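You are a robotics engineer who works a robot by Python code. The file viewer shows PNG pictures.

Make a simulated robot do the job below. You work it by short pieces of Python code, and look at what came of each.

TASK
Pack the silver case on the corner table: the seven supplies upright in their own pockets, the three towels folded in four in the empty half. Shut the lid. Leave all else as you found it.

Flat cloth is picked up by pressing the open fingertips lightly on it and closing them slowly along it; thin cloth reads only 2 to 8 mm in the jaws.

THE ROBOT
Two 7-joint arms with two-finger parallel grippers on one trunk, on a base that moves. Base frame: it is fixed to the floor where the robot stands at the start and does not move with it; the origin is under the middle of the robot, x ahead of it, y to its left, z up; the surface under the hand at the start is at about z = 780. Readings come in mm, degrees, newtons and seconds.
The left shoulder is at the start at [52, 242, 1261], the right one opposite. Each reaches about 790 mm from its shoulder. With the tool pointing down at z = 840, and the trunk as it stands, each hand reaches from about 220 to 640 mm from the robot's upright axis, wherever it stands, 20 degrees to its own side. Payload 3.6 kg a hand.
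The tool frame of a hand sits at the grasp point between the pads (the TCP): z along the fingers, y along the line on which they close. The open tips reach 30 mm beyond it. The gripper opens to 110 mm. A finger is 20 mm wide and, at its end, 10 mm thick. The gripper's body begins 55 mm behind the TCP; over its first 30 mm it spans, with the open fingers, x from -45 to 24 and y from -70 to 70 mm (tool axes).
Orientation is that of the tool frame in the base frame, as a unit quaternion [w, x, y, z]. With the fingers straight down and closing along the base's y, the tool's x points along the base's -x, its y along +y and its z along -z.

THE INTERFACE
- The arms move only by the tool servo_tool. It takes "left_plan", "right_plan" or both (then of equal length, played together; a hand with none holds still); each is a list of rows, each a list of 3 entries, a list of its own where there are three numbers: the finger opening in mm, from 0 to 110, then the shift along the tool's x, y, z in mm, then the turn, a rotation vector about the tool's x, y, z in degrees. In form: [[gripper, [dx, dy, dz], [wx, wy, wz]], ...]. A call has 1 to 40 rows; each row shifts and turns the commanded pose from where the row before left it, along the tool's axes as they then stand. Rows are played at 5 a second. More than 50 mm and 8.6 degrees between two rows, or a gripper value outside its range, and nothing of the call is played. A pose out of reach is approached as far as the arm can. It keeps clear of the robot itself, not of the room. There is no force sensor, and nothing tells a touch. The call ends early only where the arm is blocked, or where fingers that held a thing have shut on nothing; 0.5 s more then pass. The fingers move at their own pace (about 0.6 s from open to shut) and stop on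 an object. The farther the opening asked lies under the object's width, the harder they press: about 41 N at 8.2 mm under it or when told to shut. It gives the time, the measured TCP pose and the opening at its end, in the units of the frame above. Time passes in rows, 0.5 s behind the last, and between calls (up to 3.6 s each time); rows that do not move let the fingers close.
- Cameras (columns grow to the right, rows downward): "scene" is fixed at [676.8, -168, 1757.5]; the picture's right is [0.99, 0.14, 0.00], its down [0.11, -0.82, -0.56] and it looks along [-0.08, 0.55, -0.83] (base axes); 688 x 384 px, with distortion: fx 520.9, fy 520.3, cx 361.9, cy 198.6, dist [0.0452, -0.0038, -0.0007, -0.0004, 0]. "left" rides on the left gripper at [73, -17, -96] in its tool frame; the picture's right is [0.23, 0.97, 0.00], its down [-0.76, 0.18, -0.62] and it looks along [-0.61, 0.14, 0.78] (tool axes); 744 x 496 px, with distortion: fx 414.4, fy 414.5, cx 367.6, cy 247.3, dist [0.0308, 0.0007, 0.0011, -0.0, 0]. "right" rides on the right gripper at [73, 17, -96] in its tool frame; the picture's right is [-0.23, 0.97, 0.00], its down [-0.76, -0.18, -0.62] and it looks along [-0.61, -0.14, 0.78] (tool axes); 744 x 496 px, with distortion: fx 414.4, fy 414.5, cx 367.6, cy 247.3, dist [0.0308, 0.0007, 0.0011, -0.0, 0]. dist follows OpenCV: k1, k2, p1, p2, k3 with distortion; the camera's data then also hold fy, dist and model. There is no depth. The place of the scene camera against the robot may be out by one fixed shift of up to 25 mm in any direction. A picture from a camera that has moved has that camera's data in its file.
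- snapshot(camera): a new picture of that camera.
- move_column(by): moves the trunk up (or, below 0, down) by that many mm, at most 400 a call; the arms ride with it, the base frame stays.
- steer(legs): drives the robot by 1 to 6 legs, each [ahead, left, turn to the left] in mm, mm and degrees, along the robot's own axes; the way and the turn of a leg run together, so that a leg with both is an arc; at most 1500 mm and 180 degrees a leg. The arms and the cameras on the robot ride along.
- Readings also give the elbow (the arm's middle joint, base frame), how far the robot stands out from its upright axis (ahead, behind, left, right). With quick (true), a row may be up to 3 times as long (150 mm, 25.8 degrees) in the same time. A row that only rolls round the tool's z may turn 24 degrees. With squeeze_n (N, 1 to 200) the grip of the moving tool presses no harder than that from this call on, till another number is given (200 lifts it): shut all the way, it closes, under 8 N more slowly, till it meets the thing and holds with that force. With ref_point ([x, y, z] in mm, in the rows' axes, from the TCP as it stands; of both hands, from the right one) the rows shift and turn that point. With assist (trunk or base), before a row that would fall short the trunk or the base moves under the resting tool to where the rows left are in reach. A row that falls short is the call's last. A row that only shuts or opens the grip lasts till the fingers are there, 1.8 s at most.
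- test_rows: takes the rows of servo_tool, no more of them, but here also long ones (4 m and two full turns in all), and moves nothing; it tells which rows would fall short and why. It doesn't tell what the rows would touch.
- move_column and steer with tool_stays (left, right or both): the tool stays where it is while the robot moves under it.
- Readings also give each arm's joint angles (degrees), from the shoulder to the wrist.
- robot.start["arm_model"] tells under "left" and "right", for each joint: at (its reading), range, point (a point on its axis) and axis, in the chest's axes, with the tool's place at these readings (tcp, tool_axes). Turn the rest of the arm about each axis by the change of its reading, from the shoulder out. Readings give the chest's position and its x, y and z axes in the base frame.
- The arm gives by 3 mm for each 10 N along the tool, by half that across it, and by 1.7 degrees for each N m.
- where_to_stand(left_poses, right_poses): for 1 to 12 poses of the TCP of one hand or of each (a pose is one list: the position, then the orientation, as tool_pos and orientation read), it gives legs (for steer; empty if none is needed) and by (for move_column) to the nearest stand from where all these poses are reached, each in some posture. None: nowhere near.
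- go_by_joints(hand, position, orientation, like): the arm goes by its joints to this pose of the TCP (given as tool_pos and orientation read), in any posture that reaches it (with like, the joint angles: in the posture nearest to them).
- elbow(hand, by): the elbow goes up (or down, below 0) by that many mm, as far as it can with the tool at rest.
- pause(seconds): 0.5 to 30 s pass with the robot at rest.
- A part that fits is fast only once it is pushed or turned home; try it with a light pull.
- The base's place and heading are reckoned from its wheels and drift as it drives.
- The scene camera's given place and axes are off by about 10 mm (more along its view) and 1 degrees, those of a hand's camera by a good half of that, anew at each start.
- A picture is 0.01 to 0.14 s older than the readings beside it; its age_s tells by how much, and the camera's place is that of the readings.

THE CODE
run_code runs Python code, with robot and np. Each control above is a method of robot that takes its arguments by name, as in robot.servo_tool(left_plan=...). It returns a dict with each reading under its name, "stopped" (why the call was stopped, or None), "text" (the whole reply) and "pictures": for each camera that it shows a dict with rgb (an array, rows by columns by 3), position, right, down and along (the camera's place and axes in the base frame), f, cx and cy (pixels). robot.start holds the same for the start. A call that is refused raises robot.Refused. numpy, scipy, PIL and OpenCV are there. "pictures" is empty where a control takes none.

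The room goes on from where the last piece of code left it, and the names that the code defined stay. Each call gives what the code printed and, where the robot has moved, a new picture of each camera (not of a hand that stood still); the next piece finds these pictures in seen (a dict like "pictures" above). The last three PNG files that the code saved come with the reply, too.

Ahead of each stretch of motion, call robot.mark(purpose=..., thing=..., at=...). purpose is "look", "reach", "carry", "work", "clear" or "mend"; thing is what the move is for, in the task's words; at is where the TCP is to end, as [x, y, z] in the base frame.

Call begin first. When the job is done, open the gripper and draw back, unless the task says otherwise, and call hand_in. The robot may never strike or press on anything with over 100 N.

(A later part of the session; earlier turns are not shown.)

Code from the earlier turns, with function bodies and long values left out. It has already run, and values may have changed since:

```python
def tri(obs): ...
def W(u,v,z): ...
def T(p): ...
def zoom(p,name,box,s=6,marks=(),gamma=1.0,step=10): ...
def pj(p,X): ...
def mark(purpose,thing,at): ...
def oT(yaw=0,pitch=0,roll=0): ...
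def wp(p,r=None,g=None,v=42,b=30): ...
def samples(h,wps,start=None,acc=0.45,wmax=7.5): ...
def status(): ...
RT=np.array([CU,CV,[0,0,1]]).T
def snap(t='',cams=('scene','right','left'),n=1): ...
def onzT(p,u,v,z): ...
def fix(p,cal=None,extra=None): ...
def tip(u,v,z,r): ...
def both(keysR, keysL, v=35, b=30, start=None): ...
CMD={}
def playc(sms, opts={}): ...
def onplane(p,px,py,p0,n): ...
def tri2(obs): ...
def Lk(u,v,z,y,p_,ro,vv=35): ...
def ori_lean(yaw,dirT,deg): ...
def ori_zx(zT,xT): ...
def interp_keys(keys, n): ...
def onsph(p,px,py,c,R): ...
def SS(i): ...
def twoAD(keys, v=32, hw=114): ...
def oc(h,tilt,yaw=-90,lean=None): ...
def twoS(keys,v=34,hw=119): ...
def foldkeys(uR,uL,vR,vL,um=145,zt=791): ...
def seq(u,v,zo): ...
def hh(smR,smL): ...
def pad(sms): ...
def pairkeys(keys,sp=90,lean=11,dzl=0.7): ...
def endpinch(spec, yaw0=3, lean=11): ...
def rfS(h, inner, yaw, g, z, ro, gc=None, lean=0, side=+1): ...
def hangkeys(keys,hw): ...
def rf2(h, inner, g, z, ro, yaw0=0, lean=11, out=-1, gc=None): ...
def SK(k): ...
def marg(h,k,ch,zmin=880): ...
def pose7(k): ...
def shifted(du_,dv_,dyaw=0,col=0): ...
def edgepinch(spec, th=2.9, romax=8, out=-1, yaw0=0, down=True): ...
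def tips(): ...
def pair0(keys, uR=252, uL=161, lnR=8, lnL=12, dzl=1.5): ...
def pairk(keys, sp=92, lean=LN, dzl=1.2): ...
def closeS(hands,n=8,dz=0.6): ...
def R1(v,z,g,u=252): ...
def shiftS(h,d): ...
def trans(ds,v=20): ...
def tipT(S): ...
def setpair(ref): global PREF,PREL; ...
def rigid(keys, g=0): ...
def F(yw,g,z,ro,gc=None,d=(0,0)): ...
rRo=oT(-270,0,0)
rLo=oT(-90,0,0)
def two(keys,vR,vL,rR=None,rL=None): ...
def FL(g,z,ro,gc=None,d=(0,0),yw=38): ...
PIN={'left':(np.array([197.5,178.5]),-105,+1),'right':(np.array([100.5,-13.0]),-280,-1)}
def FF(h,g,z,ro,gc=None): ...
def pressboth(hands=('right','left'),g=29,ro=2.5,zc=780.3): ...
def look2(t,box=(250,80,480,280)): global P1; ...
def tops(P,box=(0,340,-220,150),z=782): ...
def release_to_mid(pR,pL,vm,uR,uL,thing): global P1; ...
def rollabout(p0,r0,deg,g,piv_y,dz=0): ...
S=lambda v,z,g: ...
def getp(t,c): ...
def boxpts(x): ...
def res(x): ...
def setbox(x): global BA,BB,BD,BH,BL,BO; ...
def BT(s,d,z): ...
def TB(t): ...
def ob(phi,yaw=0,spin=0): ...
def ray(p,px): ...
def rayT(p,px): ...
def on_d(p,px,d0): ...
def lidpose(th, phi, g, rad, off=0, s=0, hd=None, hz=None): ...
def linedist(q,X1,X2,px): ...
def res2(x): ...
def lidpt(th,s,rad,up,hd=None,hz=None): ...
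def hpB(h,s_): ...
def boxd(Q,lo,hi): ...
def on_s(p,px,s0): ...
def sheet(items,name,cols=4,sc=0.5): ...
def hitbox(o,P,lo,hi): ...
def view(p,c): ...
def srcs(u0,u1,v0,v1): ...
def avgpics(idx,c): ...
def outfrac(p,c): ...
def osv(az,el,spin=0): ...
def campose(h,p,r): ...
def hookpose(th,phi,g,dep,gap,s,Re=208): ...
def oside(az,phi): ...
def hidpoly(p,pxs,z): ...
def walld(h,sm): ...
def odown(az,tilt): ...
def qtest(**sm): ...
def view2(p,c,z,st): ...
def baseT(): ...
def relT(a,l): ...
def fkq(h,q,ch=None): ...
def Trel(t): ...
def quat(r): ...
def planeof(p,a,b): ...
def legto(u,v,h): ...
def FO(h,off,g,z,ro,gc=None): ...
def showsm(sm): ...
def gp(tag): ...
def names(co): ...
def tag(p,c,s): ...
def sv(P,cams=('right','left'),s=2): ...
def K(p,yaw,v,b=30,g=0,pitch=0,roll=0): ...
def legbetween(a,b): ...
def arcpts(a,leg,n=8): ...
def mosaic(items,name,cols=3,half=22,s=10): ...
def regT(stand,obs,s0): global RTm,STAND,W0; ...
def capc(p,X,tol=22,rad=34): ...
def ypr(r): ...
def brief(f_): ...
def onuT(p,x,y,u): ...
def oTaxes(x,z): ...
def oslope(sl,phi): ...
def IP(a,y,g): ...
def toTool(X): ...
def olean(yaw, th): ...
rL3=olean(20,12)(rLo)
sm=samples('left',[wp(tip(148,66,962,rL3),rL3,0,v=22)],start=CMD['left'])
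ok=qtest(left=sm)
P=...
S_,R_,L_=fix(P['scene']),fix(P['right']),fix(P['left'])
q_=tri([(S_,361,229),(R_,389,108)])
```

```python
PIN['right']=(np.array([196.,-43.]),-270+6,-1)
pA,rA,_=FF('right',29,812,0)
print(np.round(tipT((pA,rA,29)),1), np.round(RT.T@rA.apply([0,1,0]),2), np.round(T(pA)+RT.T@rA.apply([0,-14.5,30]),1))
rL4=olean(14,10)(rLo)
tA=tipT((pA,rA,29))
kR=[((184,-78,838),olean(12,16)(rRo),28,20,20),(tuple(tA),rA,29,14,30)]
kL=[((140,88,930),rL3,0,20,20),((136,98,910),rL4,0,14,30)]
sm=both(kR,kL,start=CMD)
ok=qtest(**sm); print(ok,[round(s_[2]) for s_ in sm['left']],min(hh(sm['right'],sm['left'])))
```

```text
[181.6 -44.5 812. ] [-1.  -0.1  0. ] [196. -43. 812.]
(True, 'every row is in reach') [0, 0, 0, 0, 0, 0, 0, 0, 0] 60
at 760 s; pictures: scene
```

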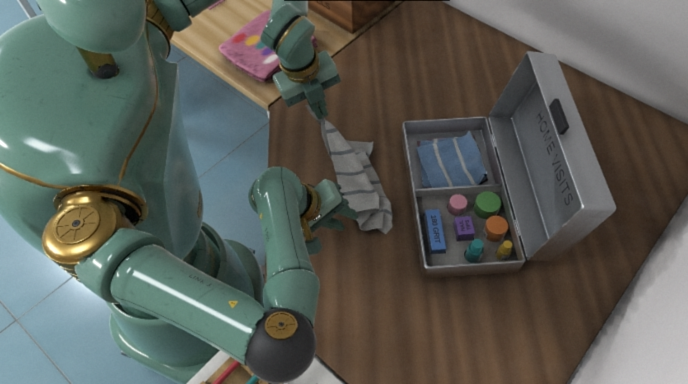

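```python
kR=[((184,-78,842),olean(12,16)(rRo),28,20,20),((tA[0],tA[1]-2,820),rA,29,14,30)]
sm=both(kR,kL,start=CMD)
mark('mend','third towel',(182,-46,812)); playc(sm); status()
P=snap('pinA_pre',('scene','left','right'),n=3)
zoom(P['right'],'z2.png',(235,40,475,325),s=4.5,gamma=0.75)
zoom(P['left'],'z1.png',(200,130,400,340),s=5,gamma=0.8)
```

```text
right 9 rows; err [-0.5  0.2  0. ] 0.12 open 26.9
left 9 rows; err [0.1 0.2 0.4] 0.3 open 2.0
right [181.1 -46.3 850. ] yaw/pitch/roll [-96.1   0.    0. ] open 26.9 q [ 103.   16.  -98.  100. -123.   98.  140.] elb [ 132. -329. 1083.]
left [131.   96.9 939.9] yaw/pitch/roll [ 75.7   0.1 -10.1] open 2.0 q [ 105.   37.  -84.  128.  126. -120.   54.] elb [  71.  375. 1103.]
chest [-203.3  -38.1 1097.6] t 762.5
at 763 s; pictures: scene, right, left, z2.png, z1.png
```

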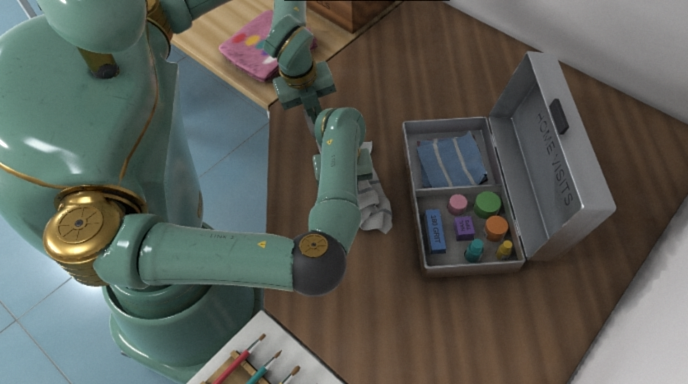

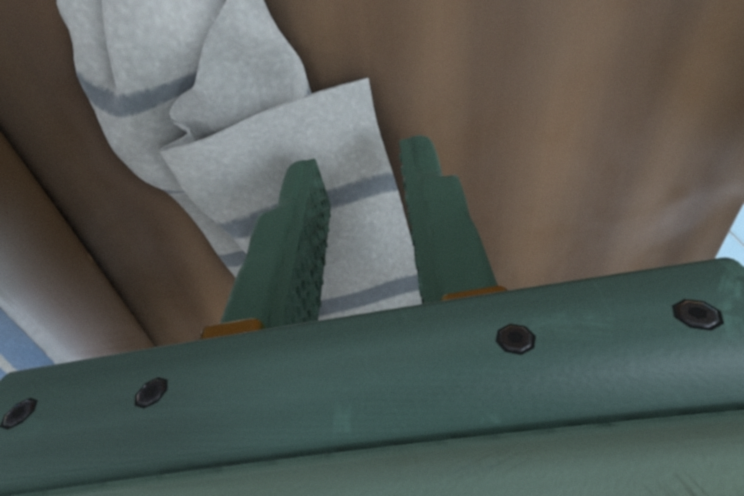

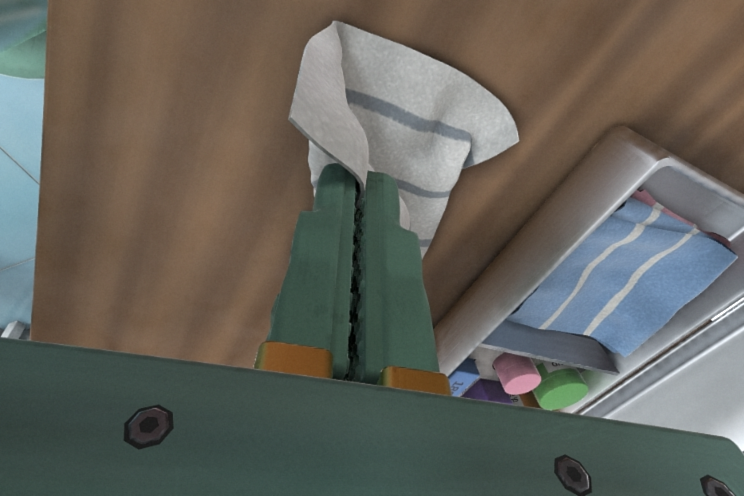

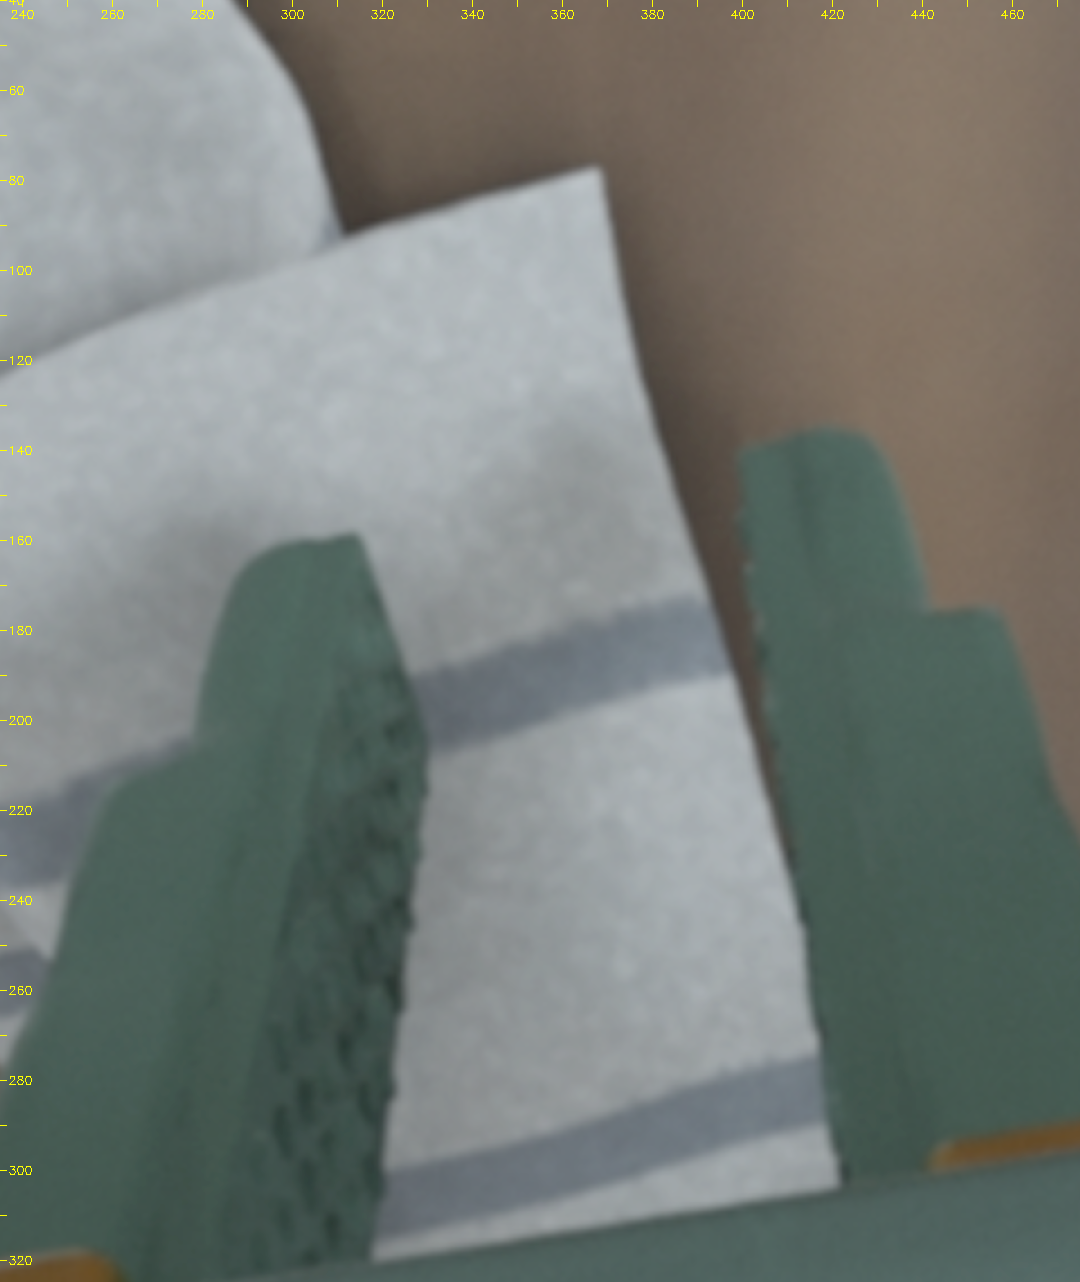

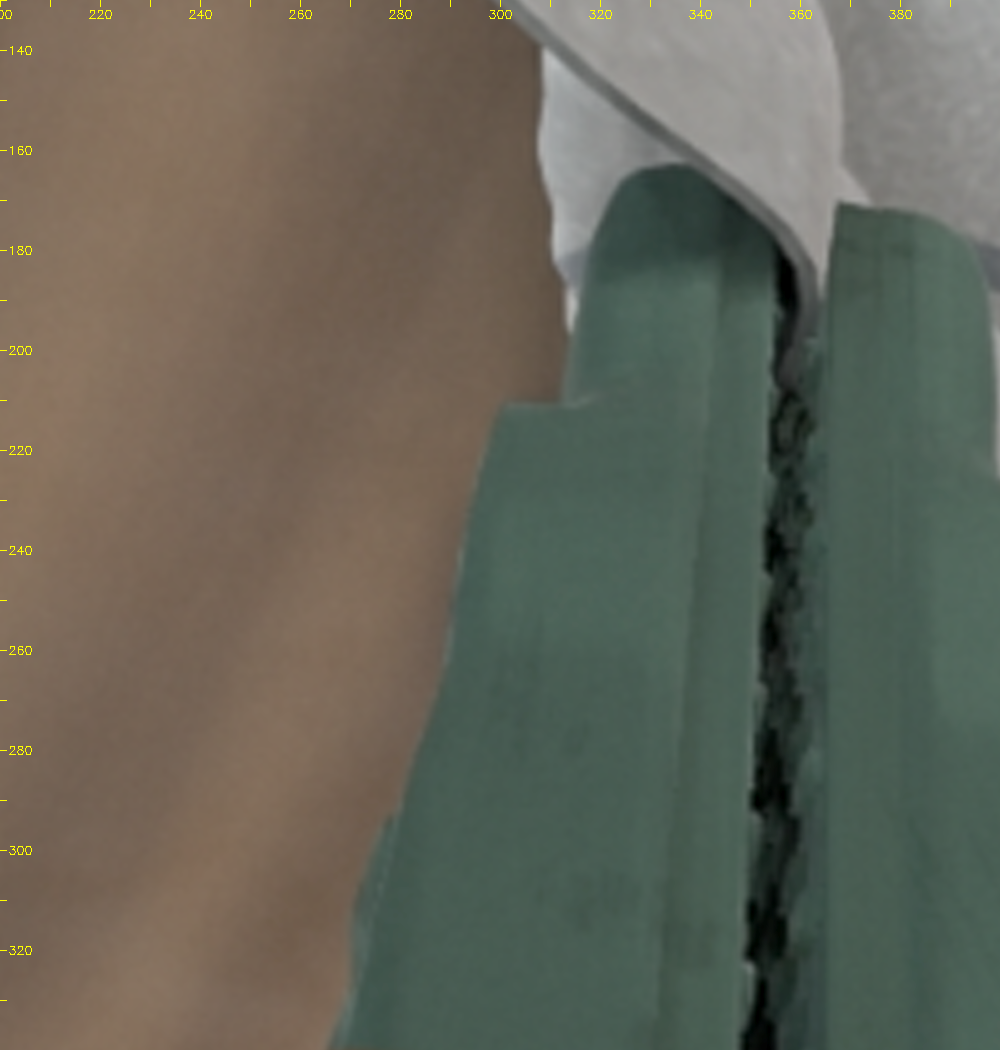

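```python
for z_ in (783,788,793,798):
    A_=onzT(P['right'],368.5,77,z_); print(z_,'A',np.round(A_,1),'s5a',np.round(onzT(P['right'],391,172,z_),1),'s5b',np.round(onzT(P['right'],397.5,189,z_),1),'pleat',np.round(onzT(P['right'],311,92,z_),1),np.round(onzT(P['right'],298,55,z_),1),'s4',np.round(onzT(P['right'],417,281,z_),1))
```

```text
783 A [176.4 -67.1 783. ] s5a [171.2 -25.8 783. ] s5b [169.  -16.8 783. ] pleat [199.3 -64.2 783. ] [201.4 -77.9 783. ] s4 [162.6  42.  783. ]
788 A [176.3 -68.6 788. ] s5a [171.2 -28.5 788. ] s5b [169.  -19.8 788. ] pleat [198.5 -65.8 788. ] [200.5 -79.  788. ] s4 [162.9  37.3 788. ]
793 A [176.2 -70.1 793. ] s5a [171.2 -31.2 793. ] s5b [169.1 -22.8 793. ] pleat [197.7 -67.3 793. ] [199.6 -80.2 793. ] s4 [163.2  32.5 793. ]
798 A [176.  -71.5 798. ] s5a [171.3 -33.9 798. ] s5b [169.2 -25.8 798. ] pleat [196.9 -68.9 798. ] [198.7 -81.3 798. ] s4 [163.5  27.7 798. ]
at 763 s; pictures: none, as the robot has not moved
```

```python
PIN['right']=(np.array([191.3,-44.]),-270+8,-1)
sm=[FF('right',29,806,0),FF('right',29,793,1),FF('right',29,785,2),FF('right',29,781.8,2.5),FF('right',29,780.3,2.5)]
playc(dict(right=sm)); tips()
P=snap('pinA_press',('right',),n=3)
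zoom(P['right'],'z2.png',(265,80,465,310),s=5,gamma=0.75)
```

```text
right 5 rows; err [0.2 0.  2.2] 0.15 open 26.9
{'right': ([177.2, -46.0, 782.5], 26.9), 'left': ([135.6, 97.9, 910.1], 2.0)}
at 764 s; pictures: scene, right, z2.png
```

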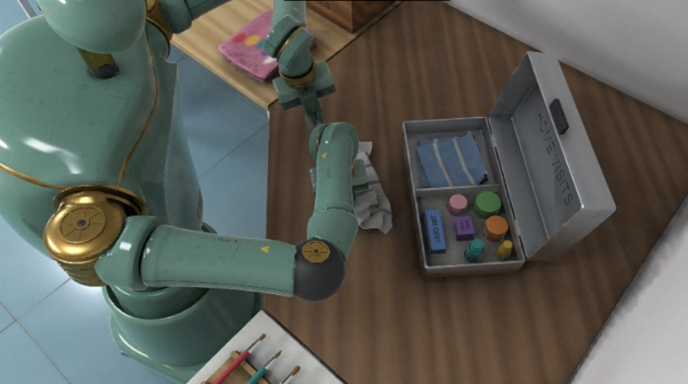

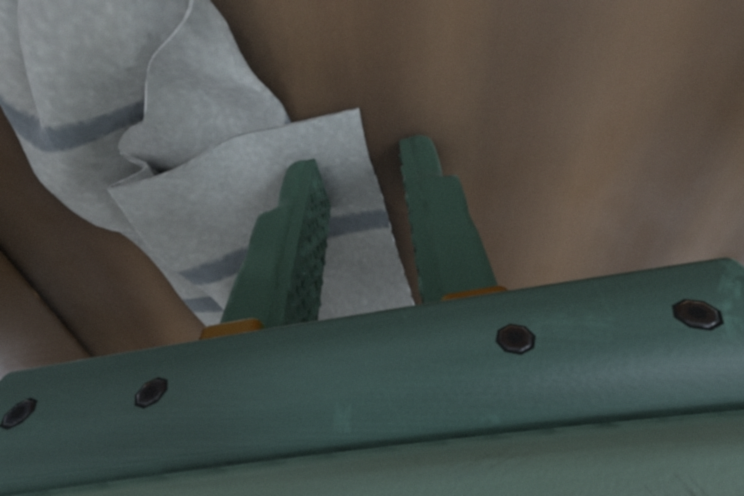

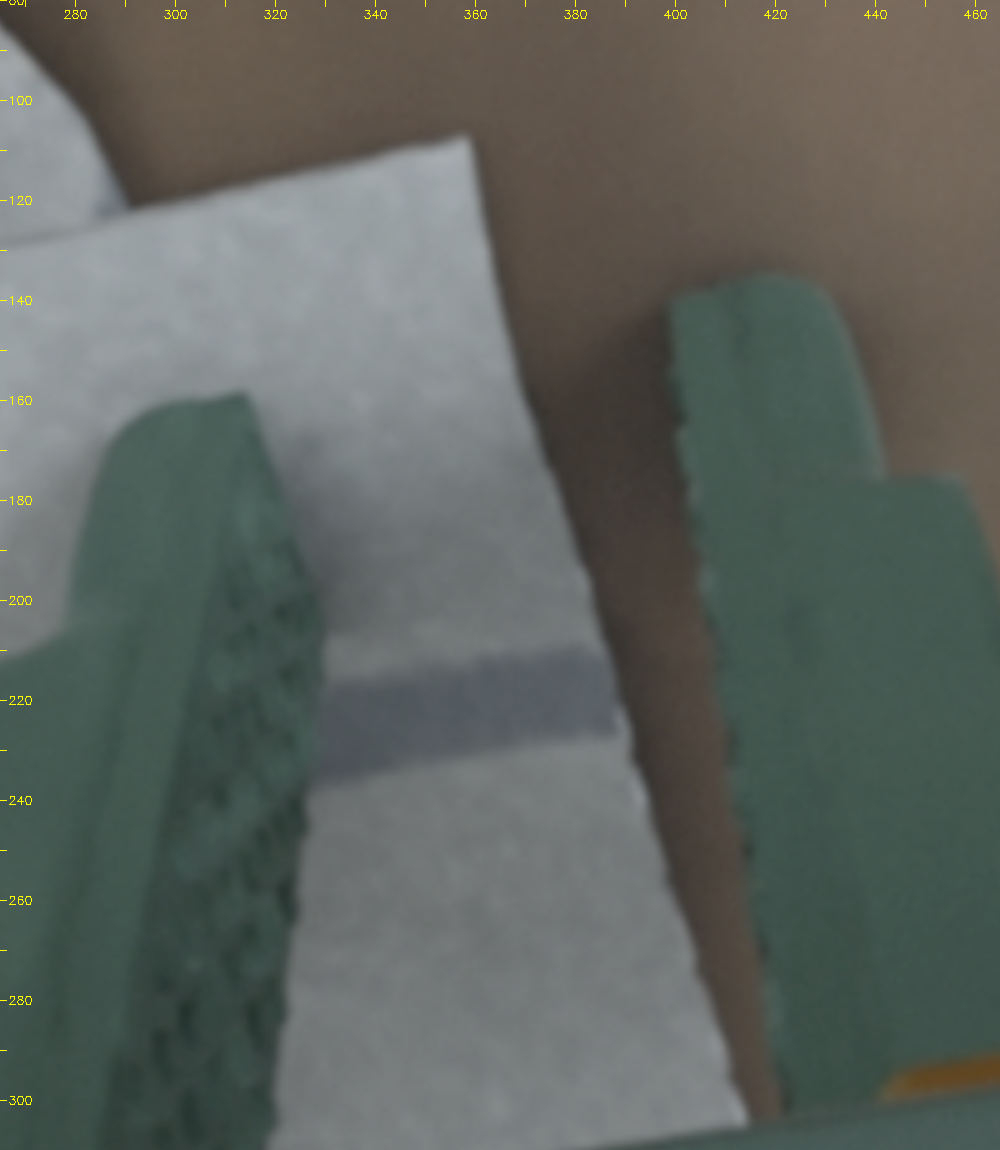

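```python
for z_ in (783,786,790,795,800,810):
    print(z_,'A',np.round(onzT(P['right'],359,107,z_),1),'s5a',np.round(onzT(P['right'],386,209,z_),1),'s5b',np.round(onzT(P['right'],390,228,z_),1),'end',np.round(onzT(P['right'],414,303,z_),1))
P2_=snap('pinA_press_l',('left','scene')); sv(P2_,('left',),1.5)
```

```text
783 A [176.1 -69.5 783. ] s5a [170.  -31.4 783. ] s5b [169.  -22.7 783. ] end [160.6  18.8 783. ]
786 A [175.8 -70.6 786. ] s5a [169.9 -33.4 786. ] s5b [168.9 -24.9 786. ] end [160.7  15.5 786. ]
790 A [175.5 -72.1 790. ] s5a [169.7 -36.1 790. ] s5b [168.7 -27.9 790. ] end [160.8  11.3 790. ]
795 A [175. -74. 795.] s5a [169.5 -39.5 795. ] s5b [168.5 -31.6 795. ] end [161.    5.9 795. ]
800 A [174.5 -75.8 800. ] s5a [169.2 -42.8 800. ] s5b [168.4 -35.3 800. ] end [161.1   0.6 800. ]
810 A [173.6 -79.5 810. ] s5a [168.8 -49.5 810. ] s5b [168.  -42.7 810. ] end [161.4 -10.1 810. ]
at 764 s; pictures: v_left.png
```

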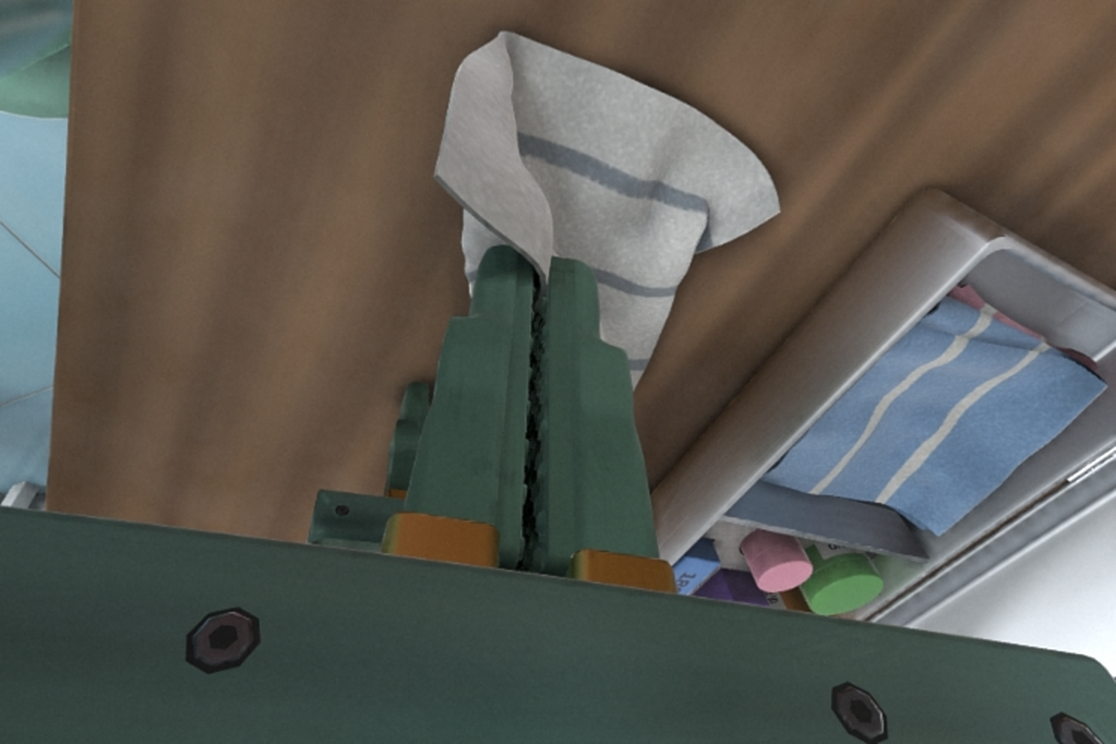

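```python
smR=[FF('right',g_,780.3,ro_) for g_,ro_ in ((27,2.5),(27,2.5),(23.5,2.8),(20,3),(16.5,3.2))]
pL0=tipT(CMD['left'])
smL=[(tip(*(pL0+np.array([16,-8,26])*k_),rL4),rL4,0) for k_ in (0.4,0.8,1,1,1)]
playc(dict(left=smL,right=smR)); tips()
P=snap('pinA_sweep',('right',),n=3)
zoom(P['right'],'z2.png',(265,80,465,310),s=5,gamma=0.75)
```

```text
left 5 rows; err [ 0.  -0.6 -1.1] 0.3 open 2.0
right 5 rows; err [-0.5  0.3  2.5] 0.12 open 16.8
{'right': ([182.6, -44.8, 782.8], 16.8), 'left': ([152.0, 89.5, 934.9], 2.0)}
at 765 s; pictures: scene, right, left, z2.png
```

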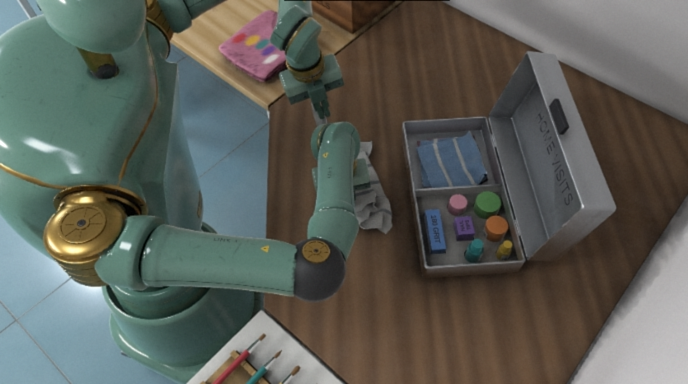

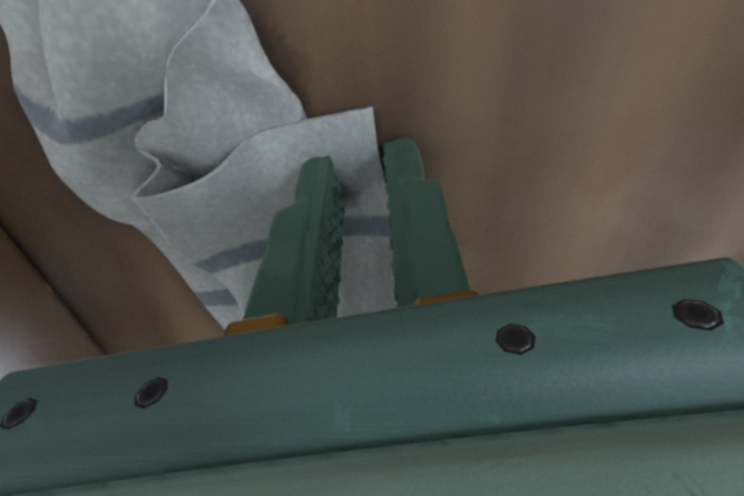

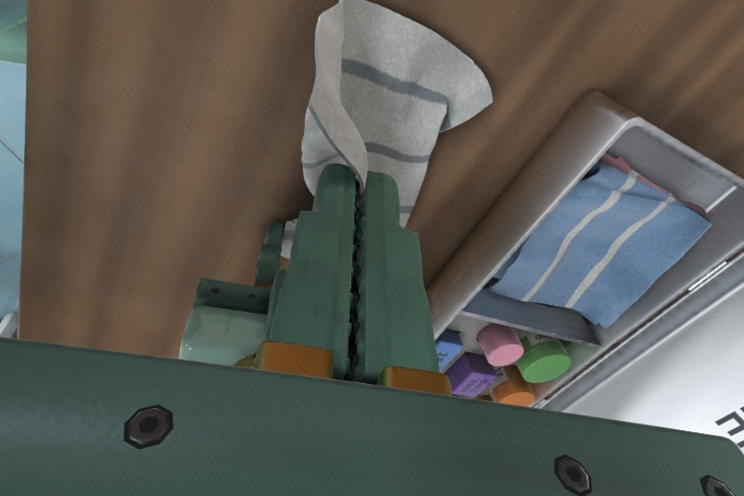

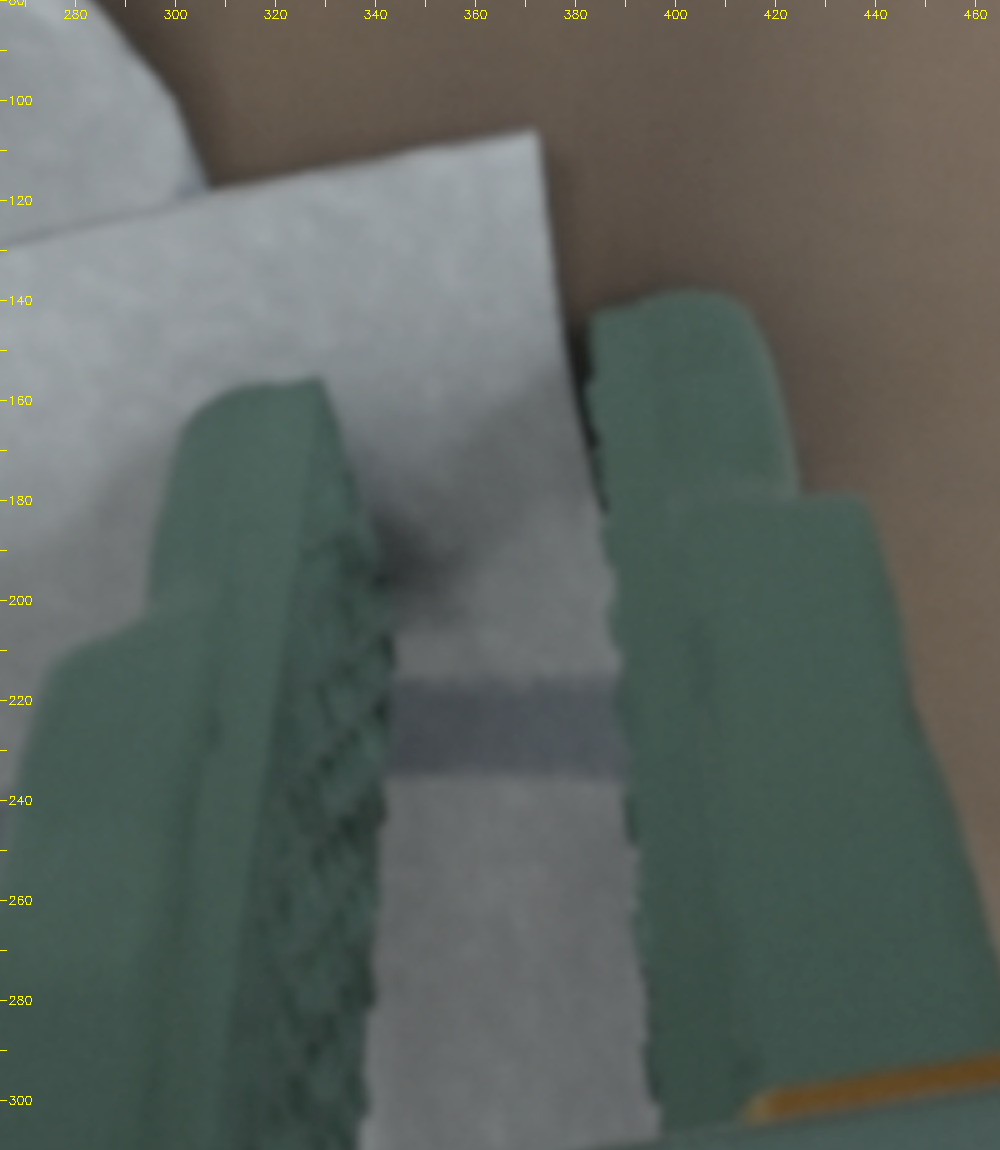

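```python
smR=[FF('right',g_,780.3,ro_) for g_,ro_ in ((16.5,3.2),(13,3.2),(13,3.2))]
pL0=tipT(CMD['left'])
smL=[(tip(*(pL0+np.array([8,-4,9])*k_),rL4),rL4,0) for k_ in (0.7,1,1)]
playc(dict(left=smL,right=smR)); tips()
P=snap('pinA_sweep2',('right','left'),n=3)
zoom(P['right'],'z2.png',(290,90,440,270),s=6,gamma=0.75); zoom(P['left'],'z1.png',(230,190,330,300),s=7,gamma=0.75)
```

```text
left 3 rows; err [ 0.2 -0.4 -0.7] 0.3 open 2.0
right 3 rows; err [-0.7  1.4  2.9] 0.43 open 13.3
{'right': ([184.3, -43.3, 783.3], 13.3), 'left': ([160.1, 85.6, 944.3], 2.0)}
at 766 s; pictures: scene, right, left, z2.png, z1.png
```

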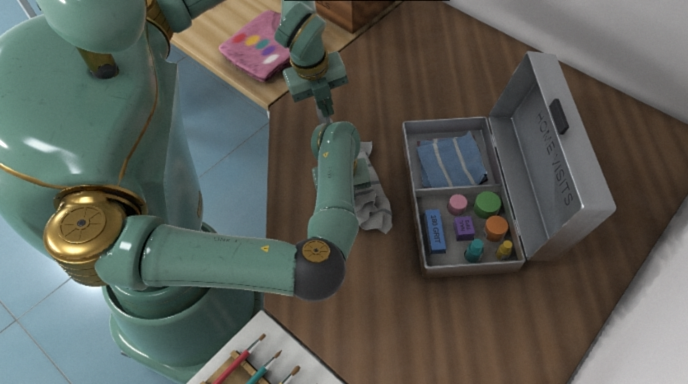

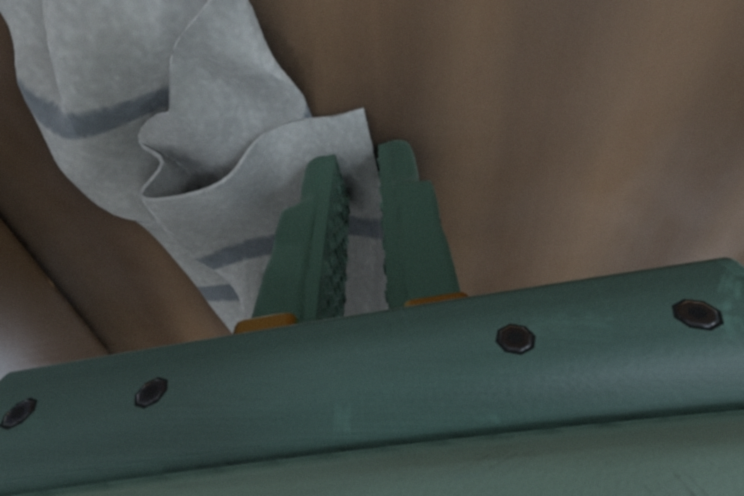

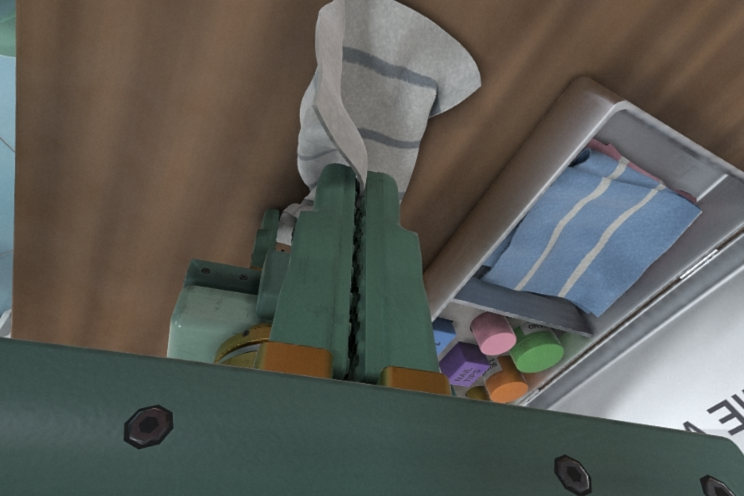

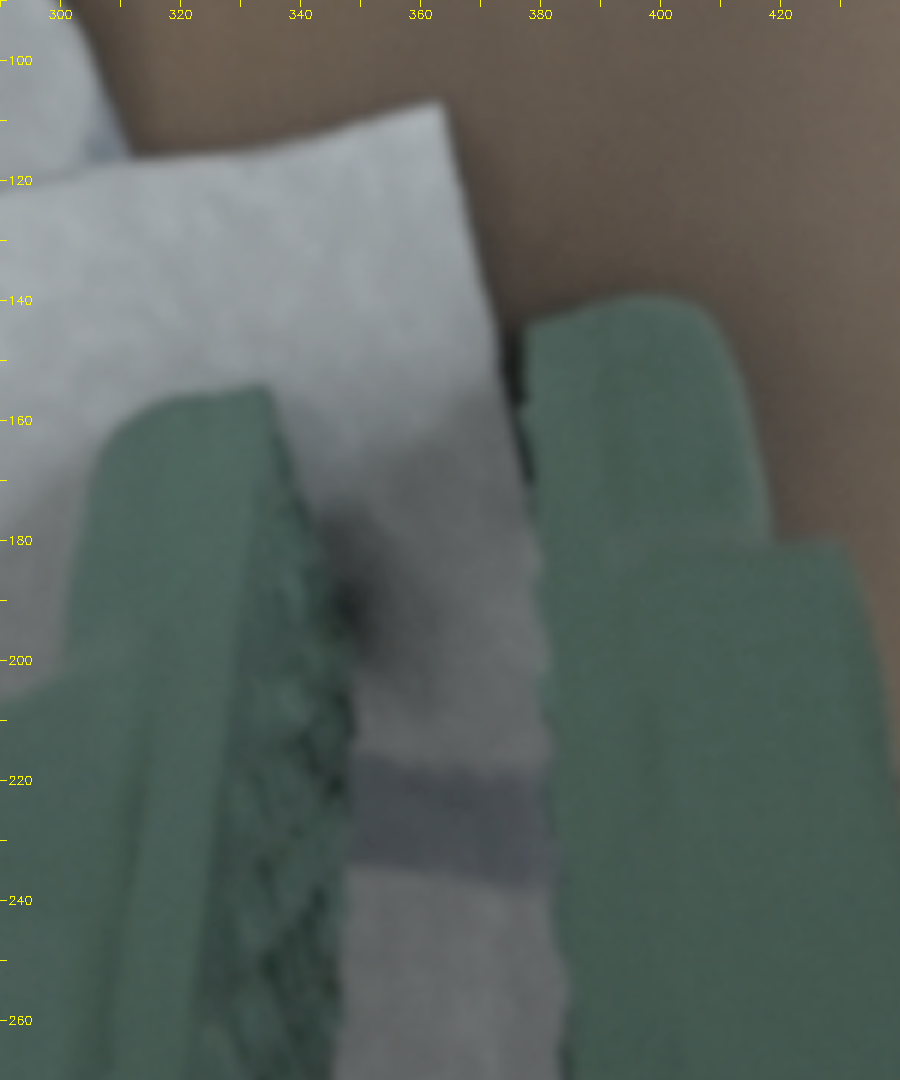

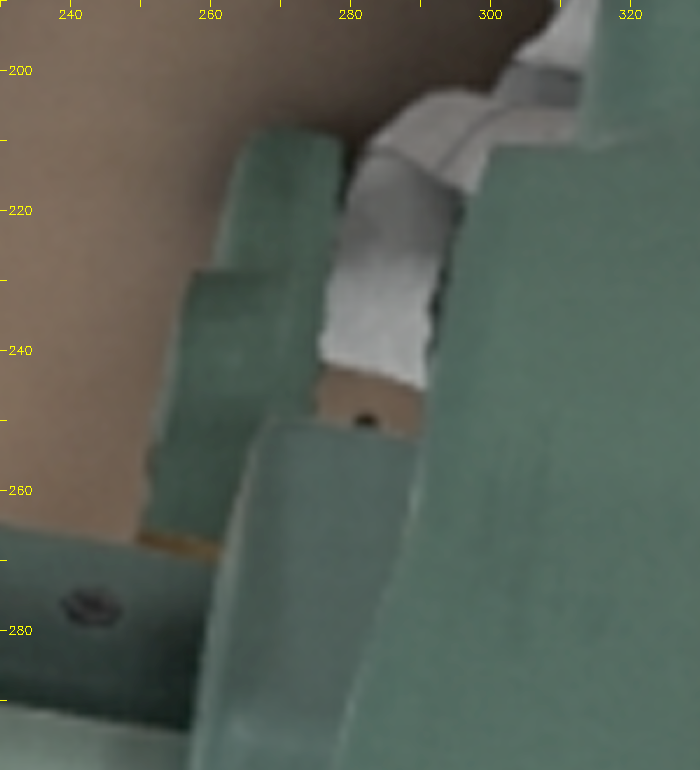

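```python
smR=[FF('right',10,780.5,1.5,gc=9),FF('right',7,780.9,0.5,gc=0),FF('right',4,781.6,0,gc=0),FF('right',4,782.2,0,gc=0),FF('right',4,782.2,0,gc=0)]
playc(dict(right=smR)); tips()
P=snap('pinA_shut',('right','left'),n=3)
zoom(P['right'],'z2.png',(270,70,440,270),s=5,gamma=0.75); zoom(P['left'],'z1.png',(230,190,330,300),s=7,gamma=0.75)
```

```text
right 5 rows; err [-1.5  0.4  2.4] 0.4 open 2.0
{'right': ([187.9, -43.8, 784.6], 2.0), 'left': ([159.8, 85.7, 944.9], 2.0)}
at 767 s; pictures: scene, right, z2.png, z1.png
```

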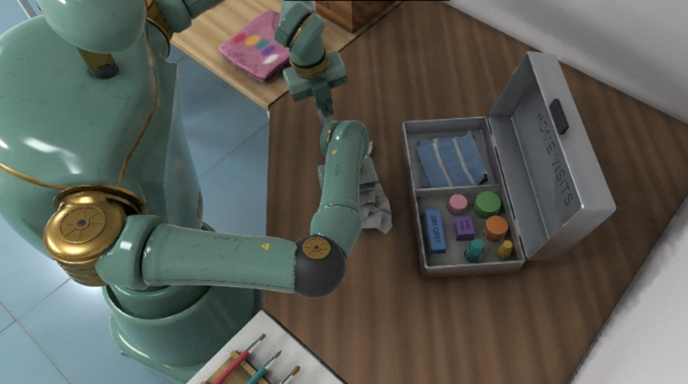

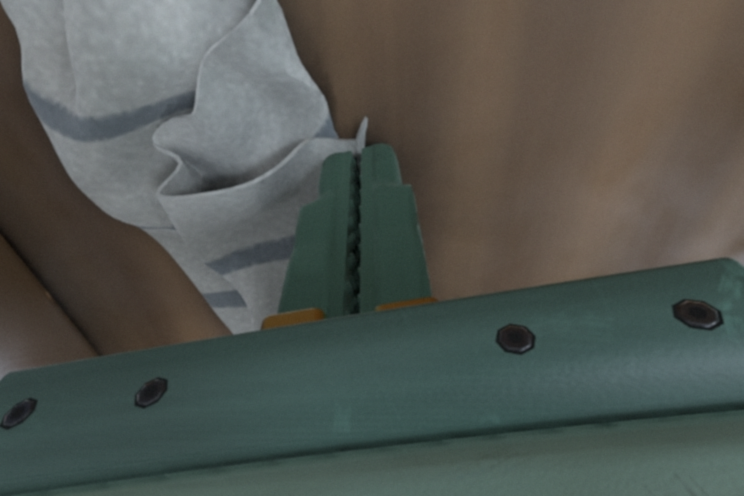

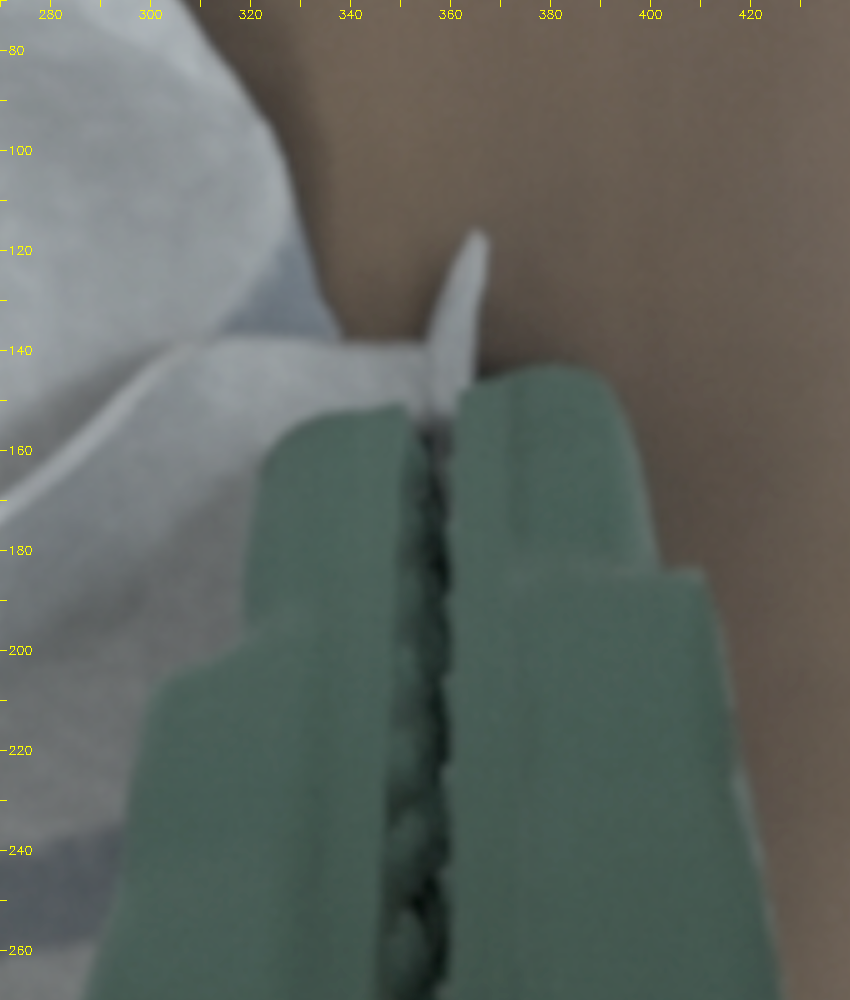

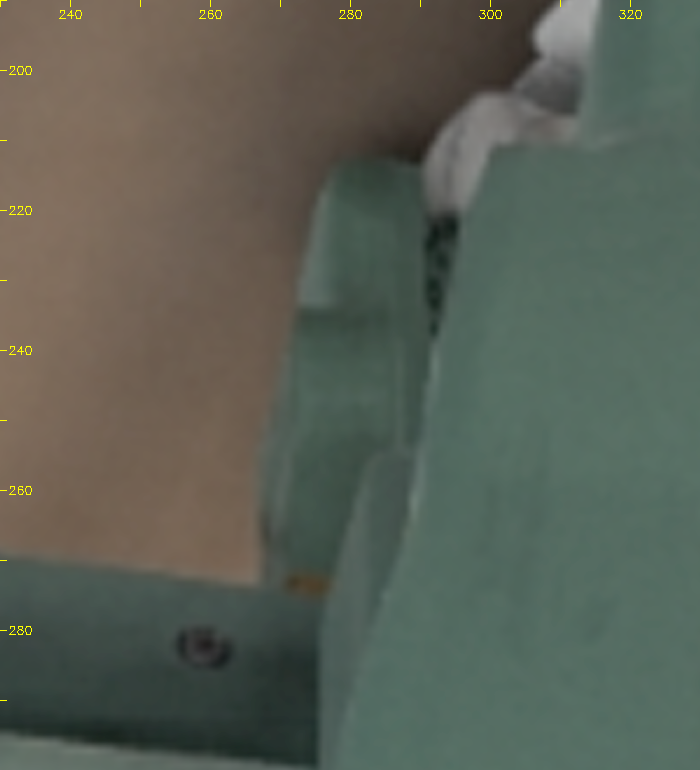

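```python
vR,vL=-135,74
kR=[((200,-80,856),oT(-270+6,0,0),0,22,30),((240,-124,985),rRo,0,28,30),((278,vR,1066),rRo,0,18,30)]
kL=[((180,84,972),olean(8,6)(rLo),0,22,30),((232,77,1026),rLo,0,28,30),((278,vL,1066.7),rLo,0,18,30)]
sm=both(kR,kL,start=CMD)
print([round(np.linalg.norm(tipT(a_)-tipT(b_))) for a_,b_ in zip(sm['right'],sm['left'])], max(s_[2] for h_ in sm for s_ in sm[h_]))
ok=qtest(**sm); print(ok)
if ok[0] and max(s_[2] for h_ in sm for s_ in sm[h_])==0:
    mark('mend','third towel',(278,-30,1096)); playc(sm); tips()
    P=snap('hang_w2',('scene','right','left'),n=2)
    zoom(P['left'],'z1.png',(280,0,450,200),s=4); zoom(P['right'],'z2.png',(280,0,450,300),s=3); zoom(P['scene'],'z3.png',(340,110,440,260),s=6)
```

```text
[209, 206, 204, 202, 201, 199, 199, 200, 202, 204, 205, 206, 206, 207, 208, 209] 0.0
(True, 'every row is in reach')
right 16 rows; err [0.2 0.2 0. ] 0.26 open 2.0
left 16 rows; err [-0.2 -0.4 -0.4] 0.24 open 2.0
{'right': ([278.1, -134.9, 1066.0], 2.0), 'left': ([277.8, 73.5, 1066.3], 2.0)}
at 772 s; pictures: scene, right, left, z1.png, z2.png, z3.png
```

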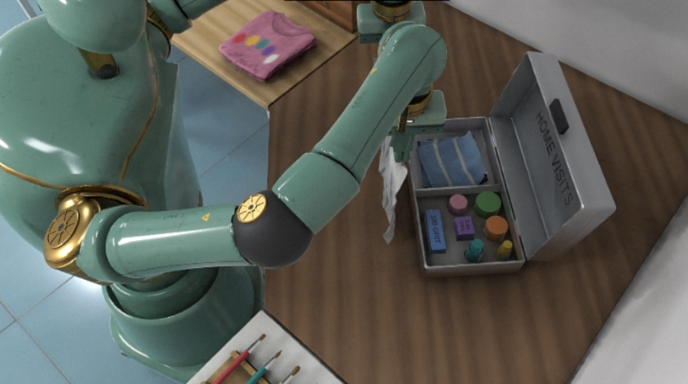

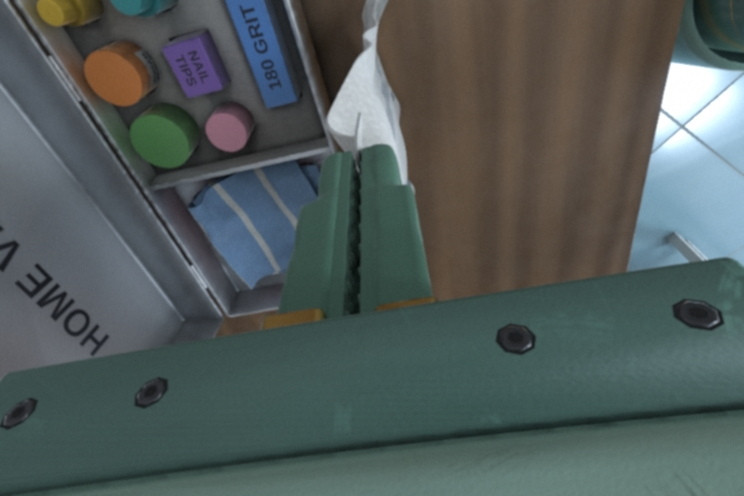

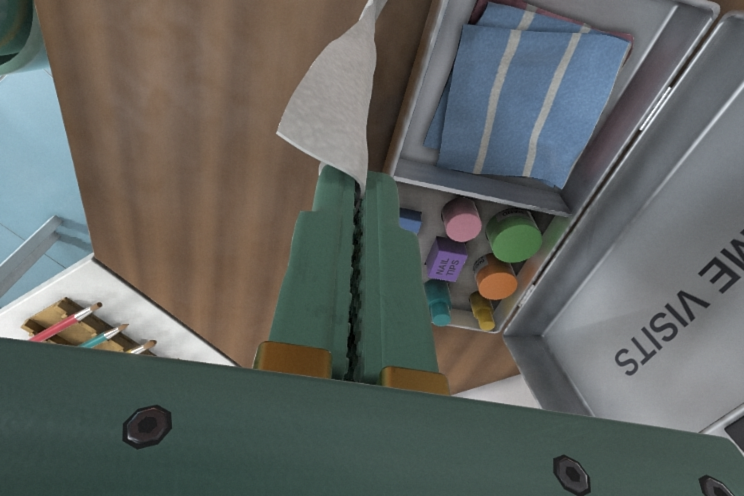

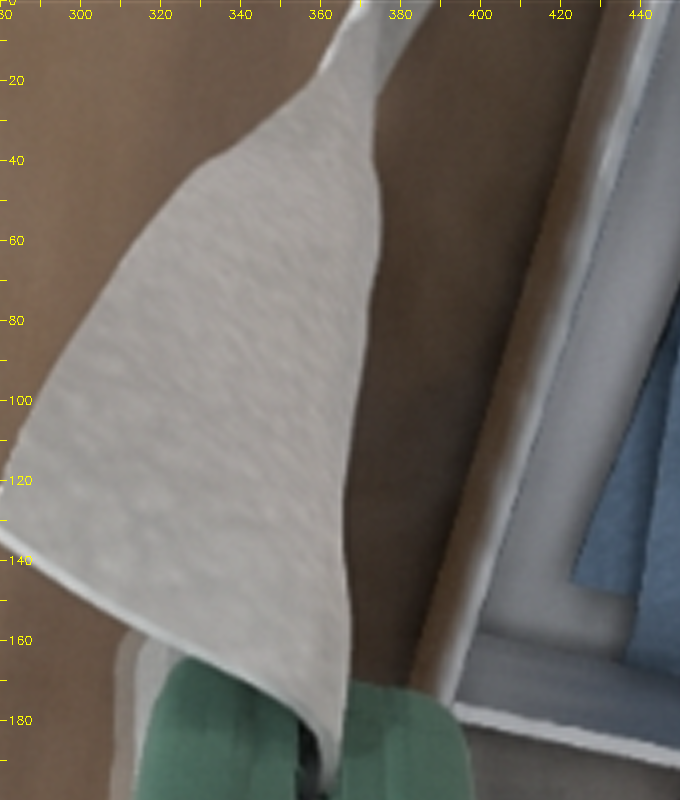

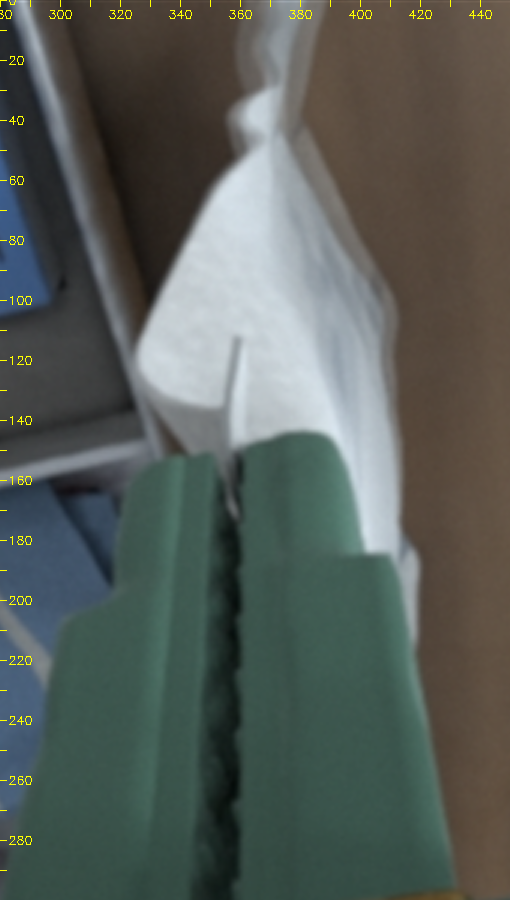

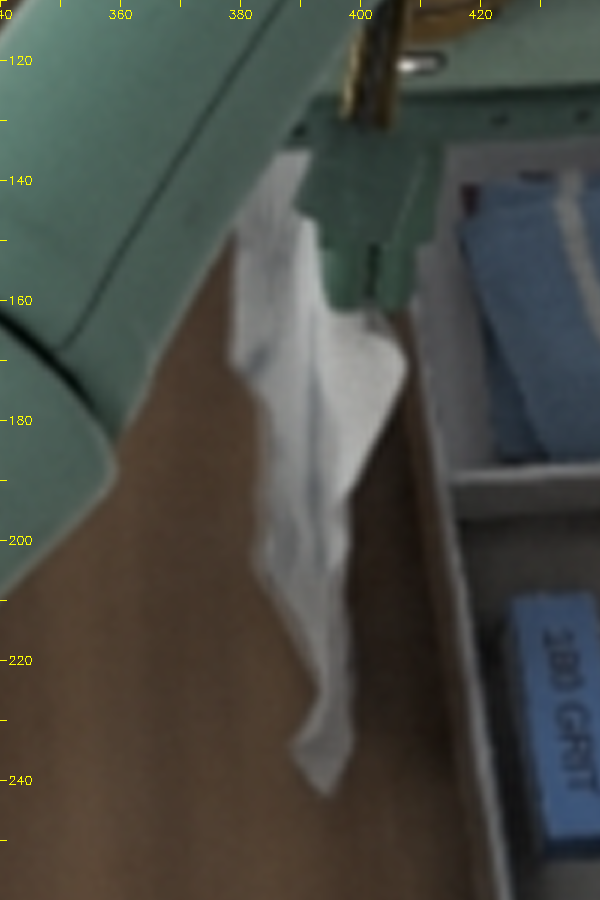

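```python
def held(sm): return max(s_[2] for h_ in sm for s_ in sm[h_])==0
sm=both(*two([(272,1042,0,20),(240,1015,0,26),(74,850,0,34)],vR,vL),start=CMD)
ok=qtest(**sm); print(ok,held(sm))
if ok[0] and held(sm):
    mark('work','third towel',(74,-30,880)); playc(sm); tips()
    P=snap('laid_w2',('scene','right','left'),n=2)
    tops(P,box=(0,340,-220,150))
```

```text
(True, 'every row is in reach') True
right 12 rows; err [ 0.4 -0.3 -0.3] 0.2 open 2.0
left 12 rows; err [ 0.3 -0.7  0.2] 0.17 open 2.0
{'right': ([74.4, -135.4, 849.7], 2.0), 'left': ([74.3, 73.3, 850.9], 2.0)}
at 777 s; pictures: scene, right, left, a.png, b.png, c.png
```

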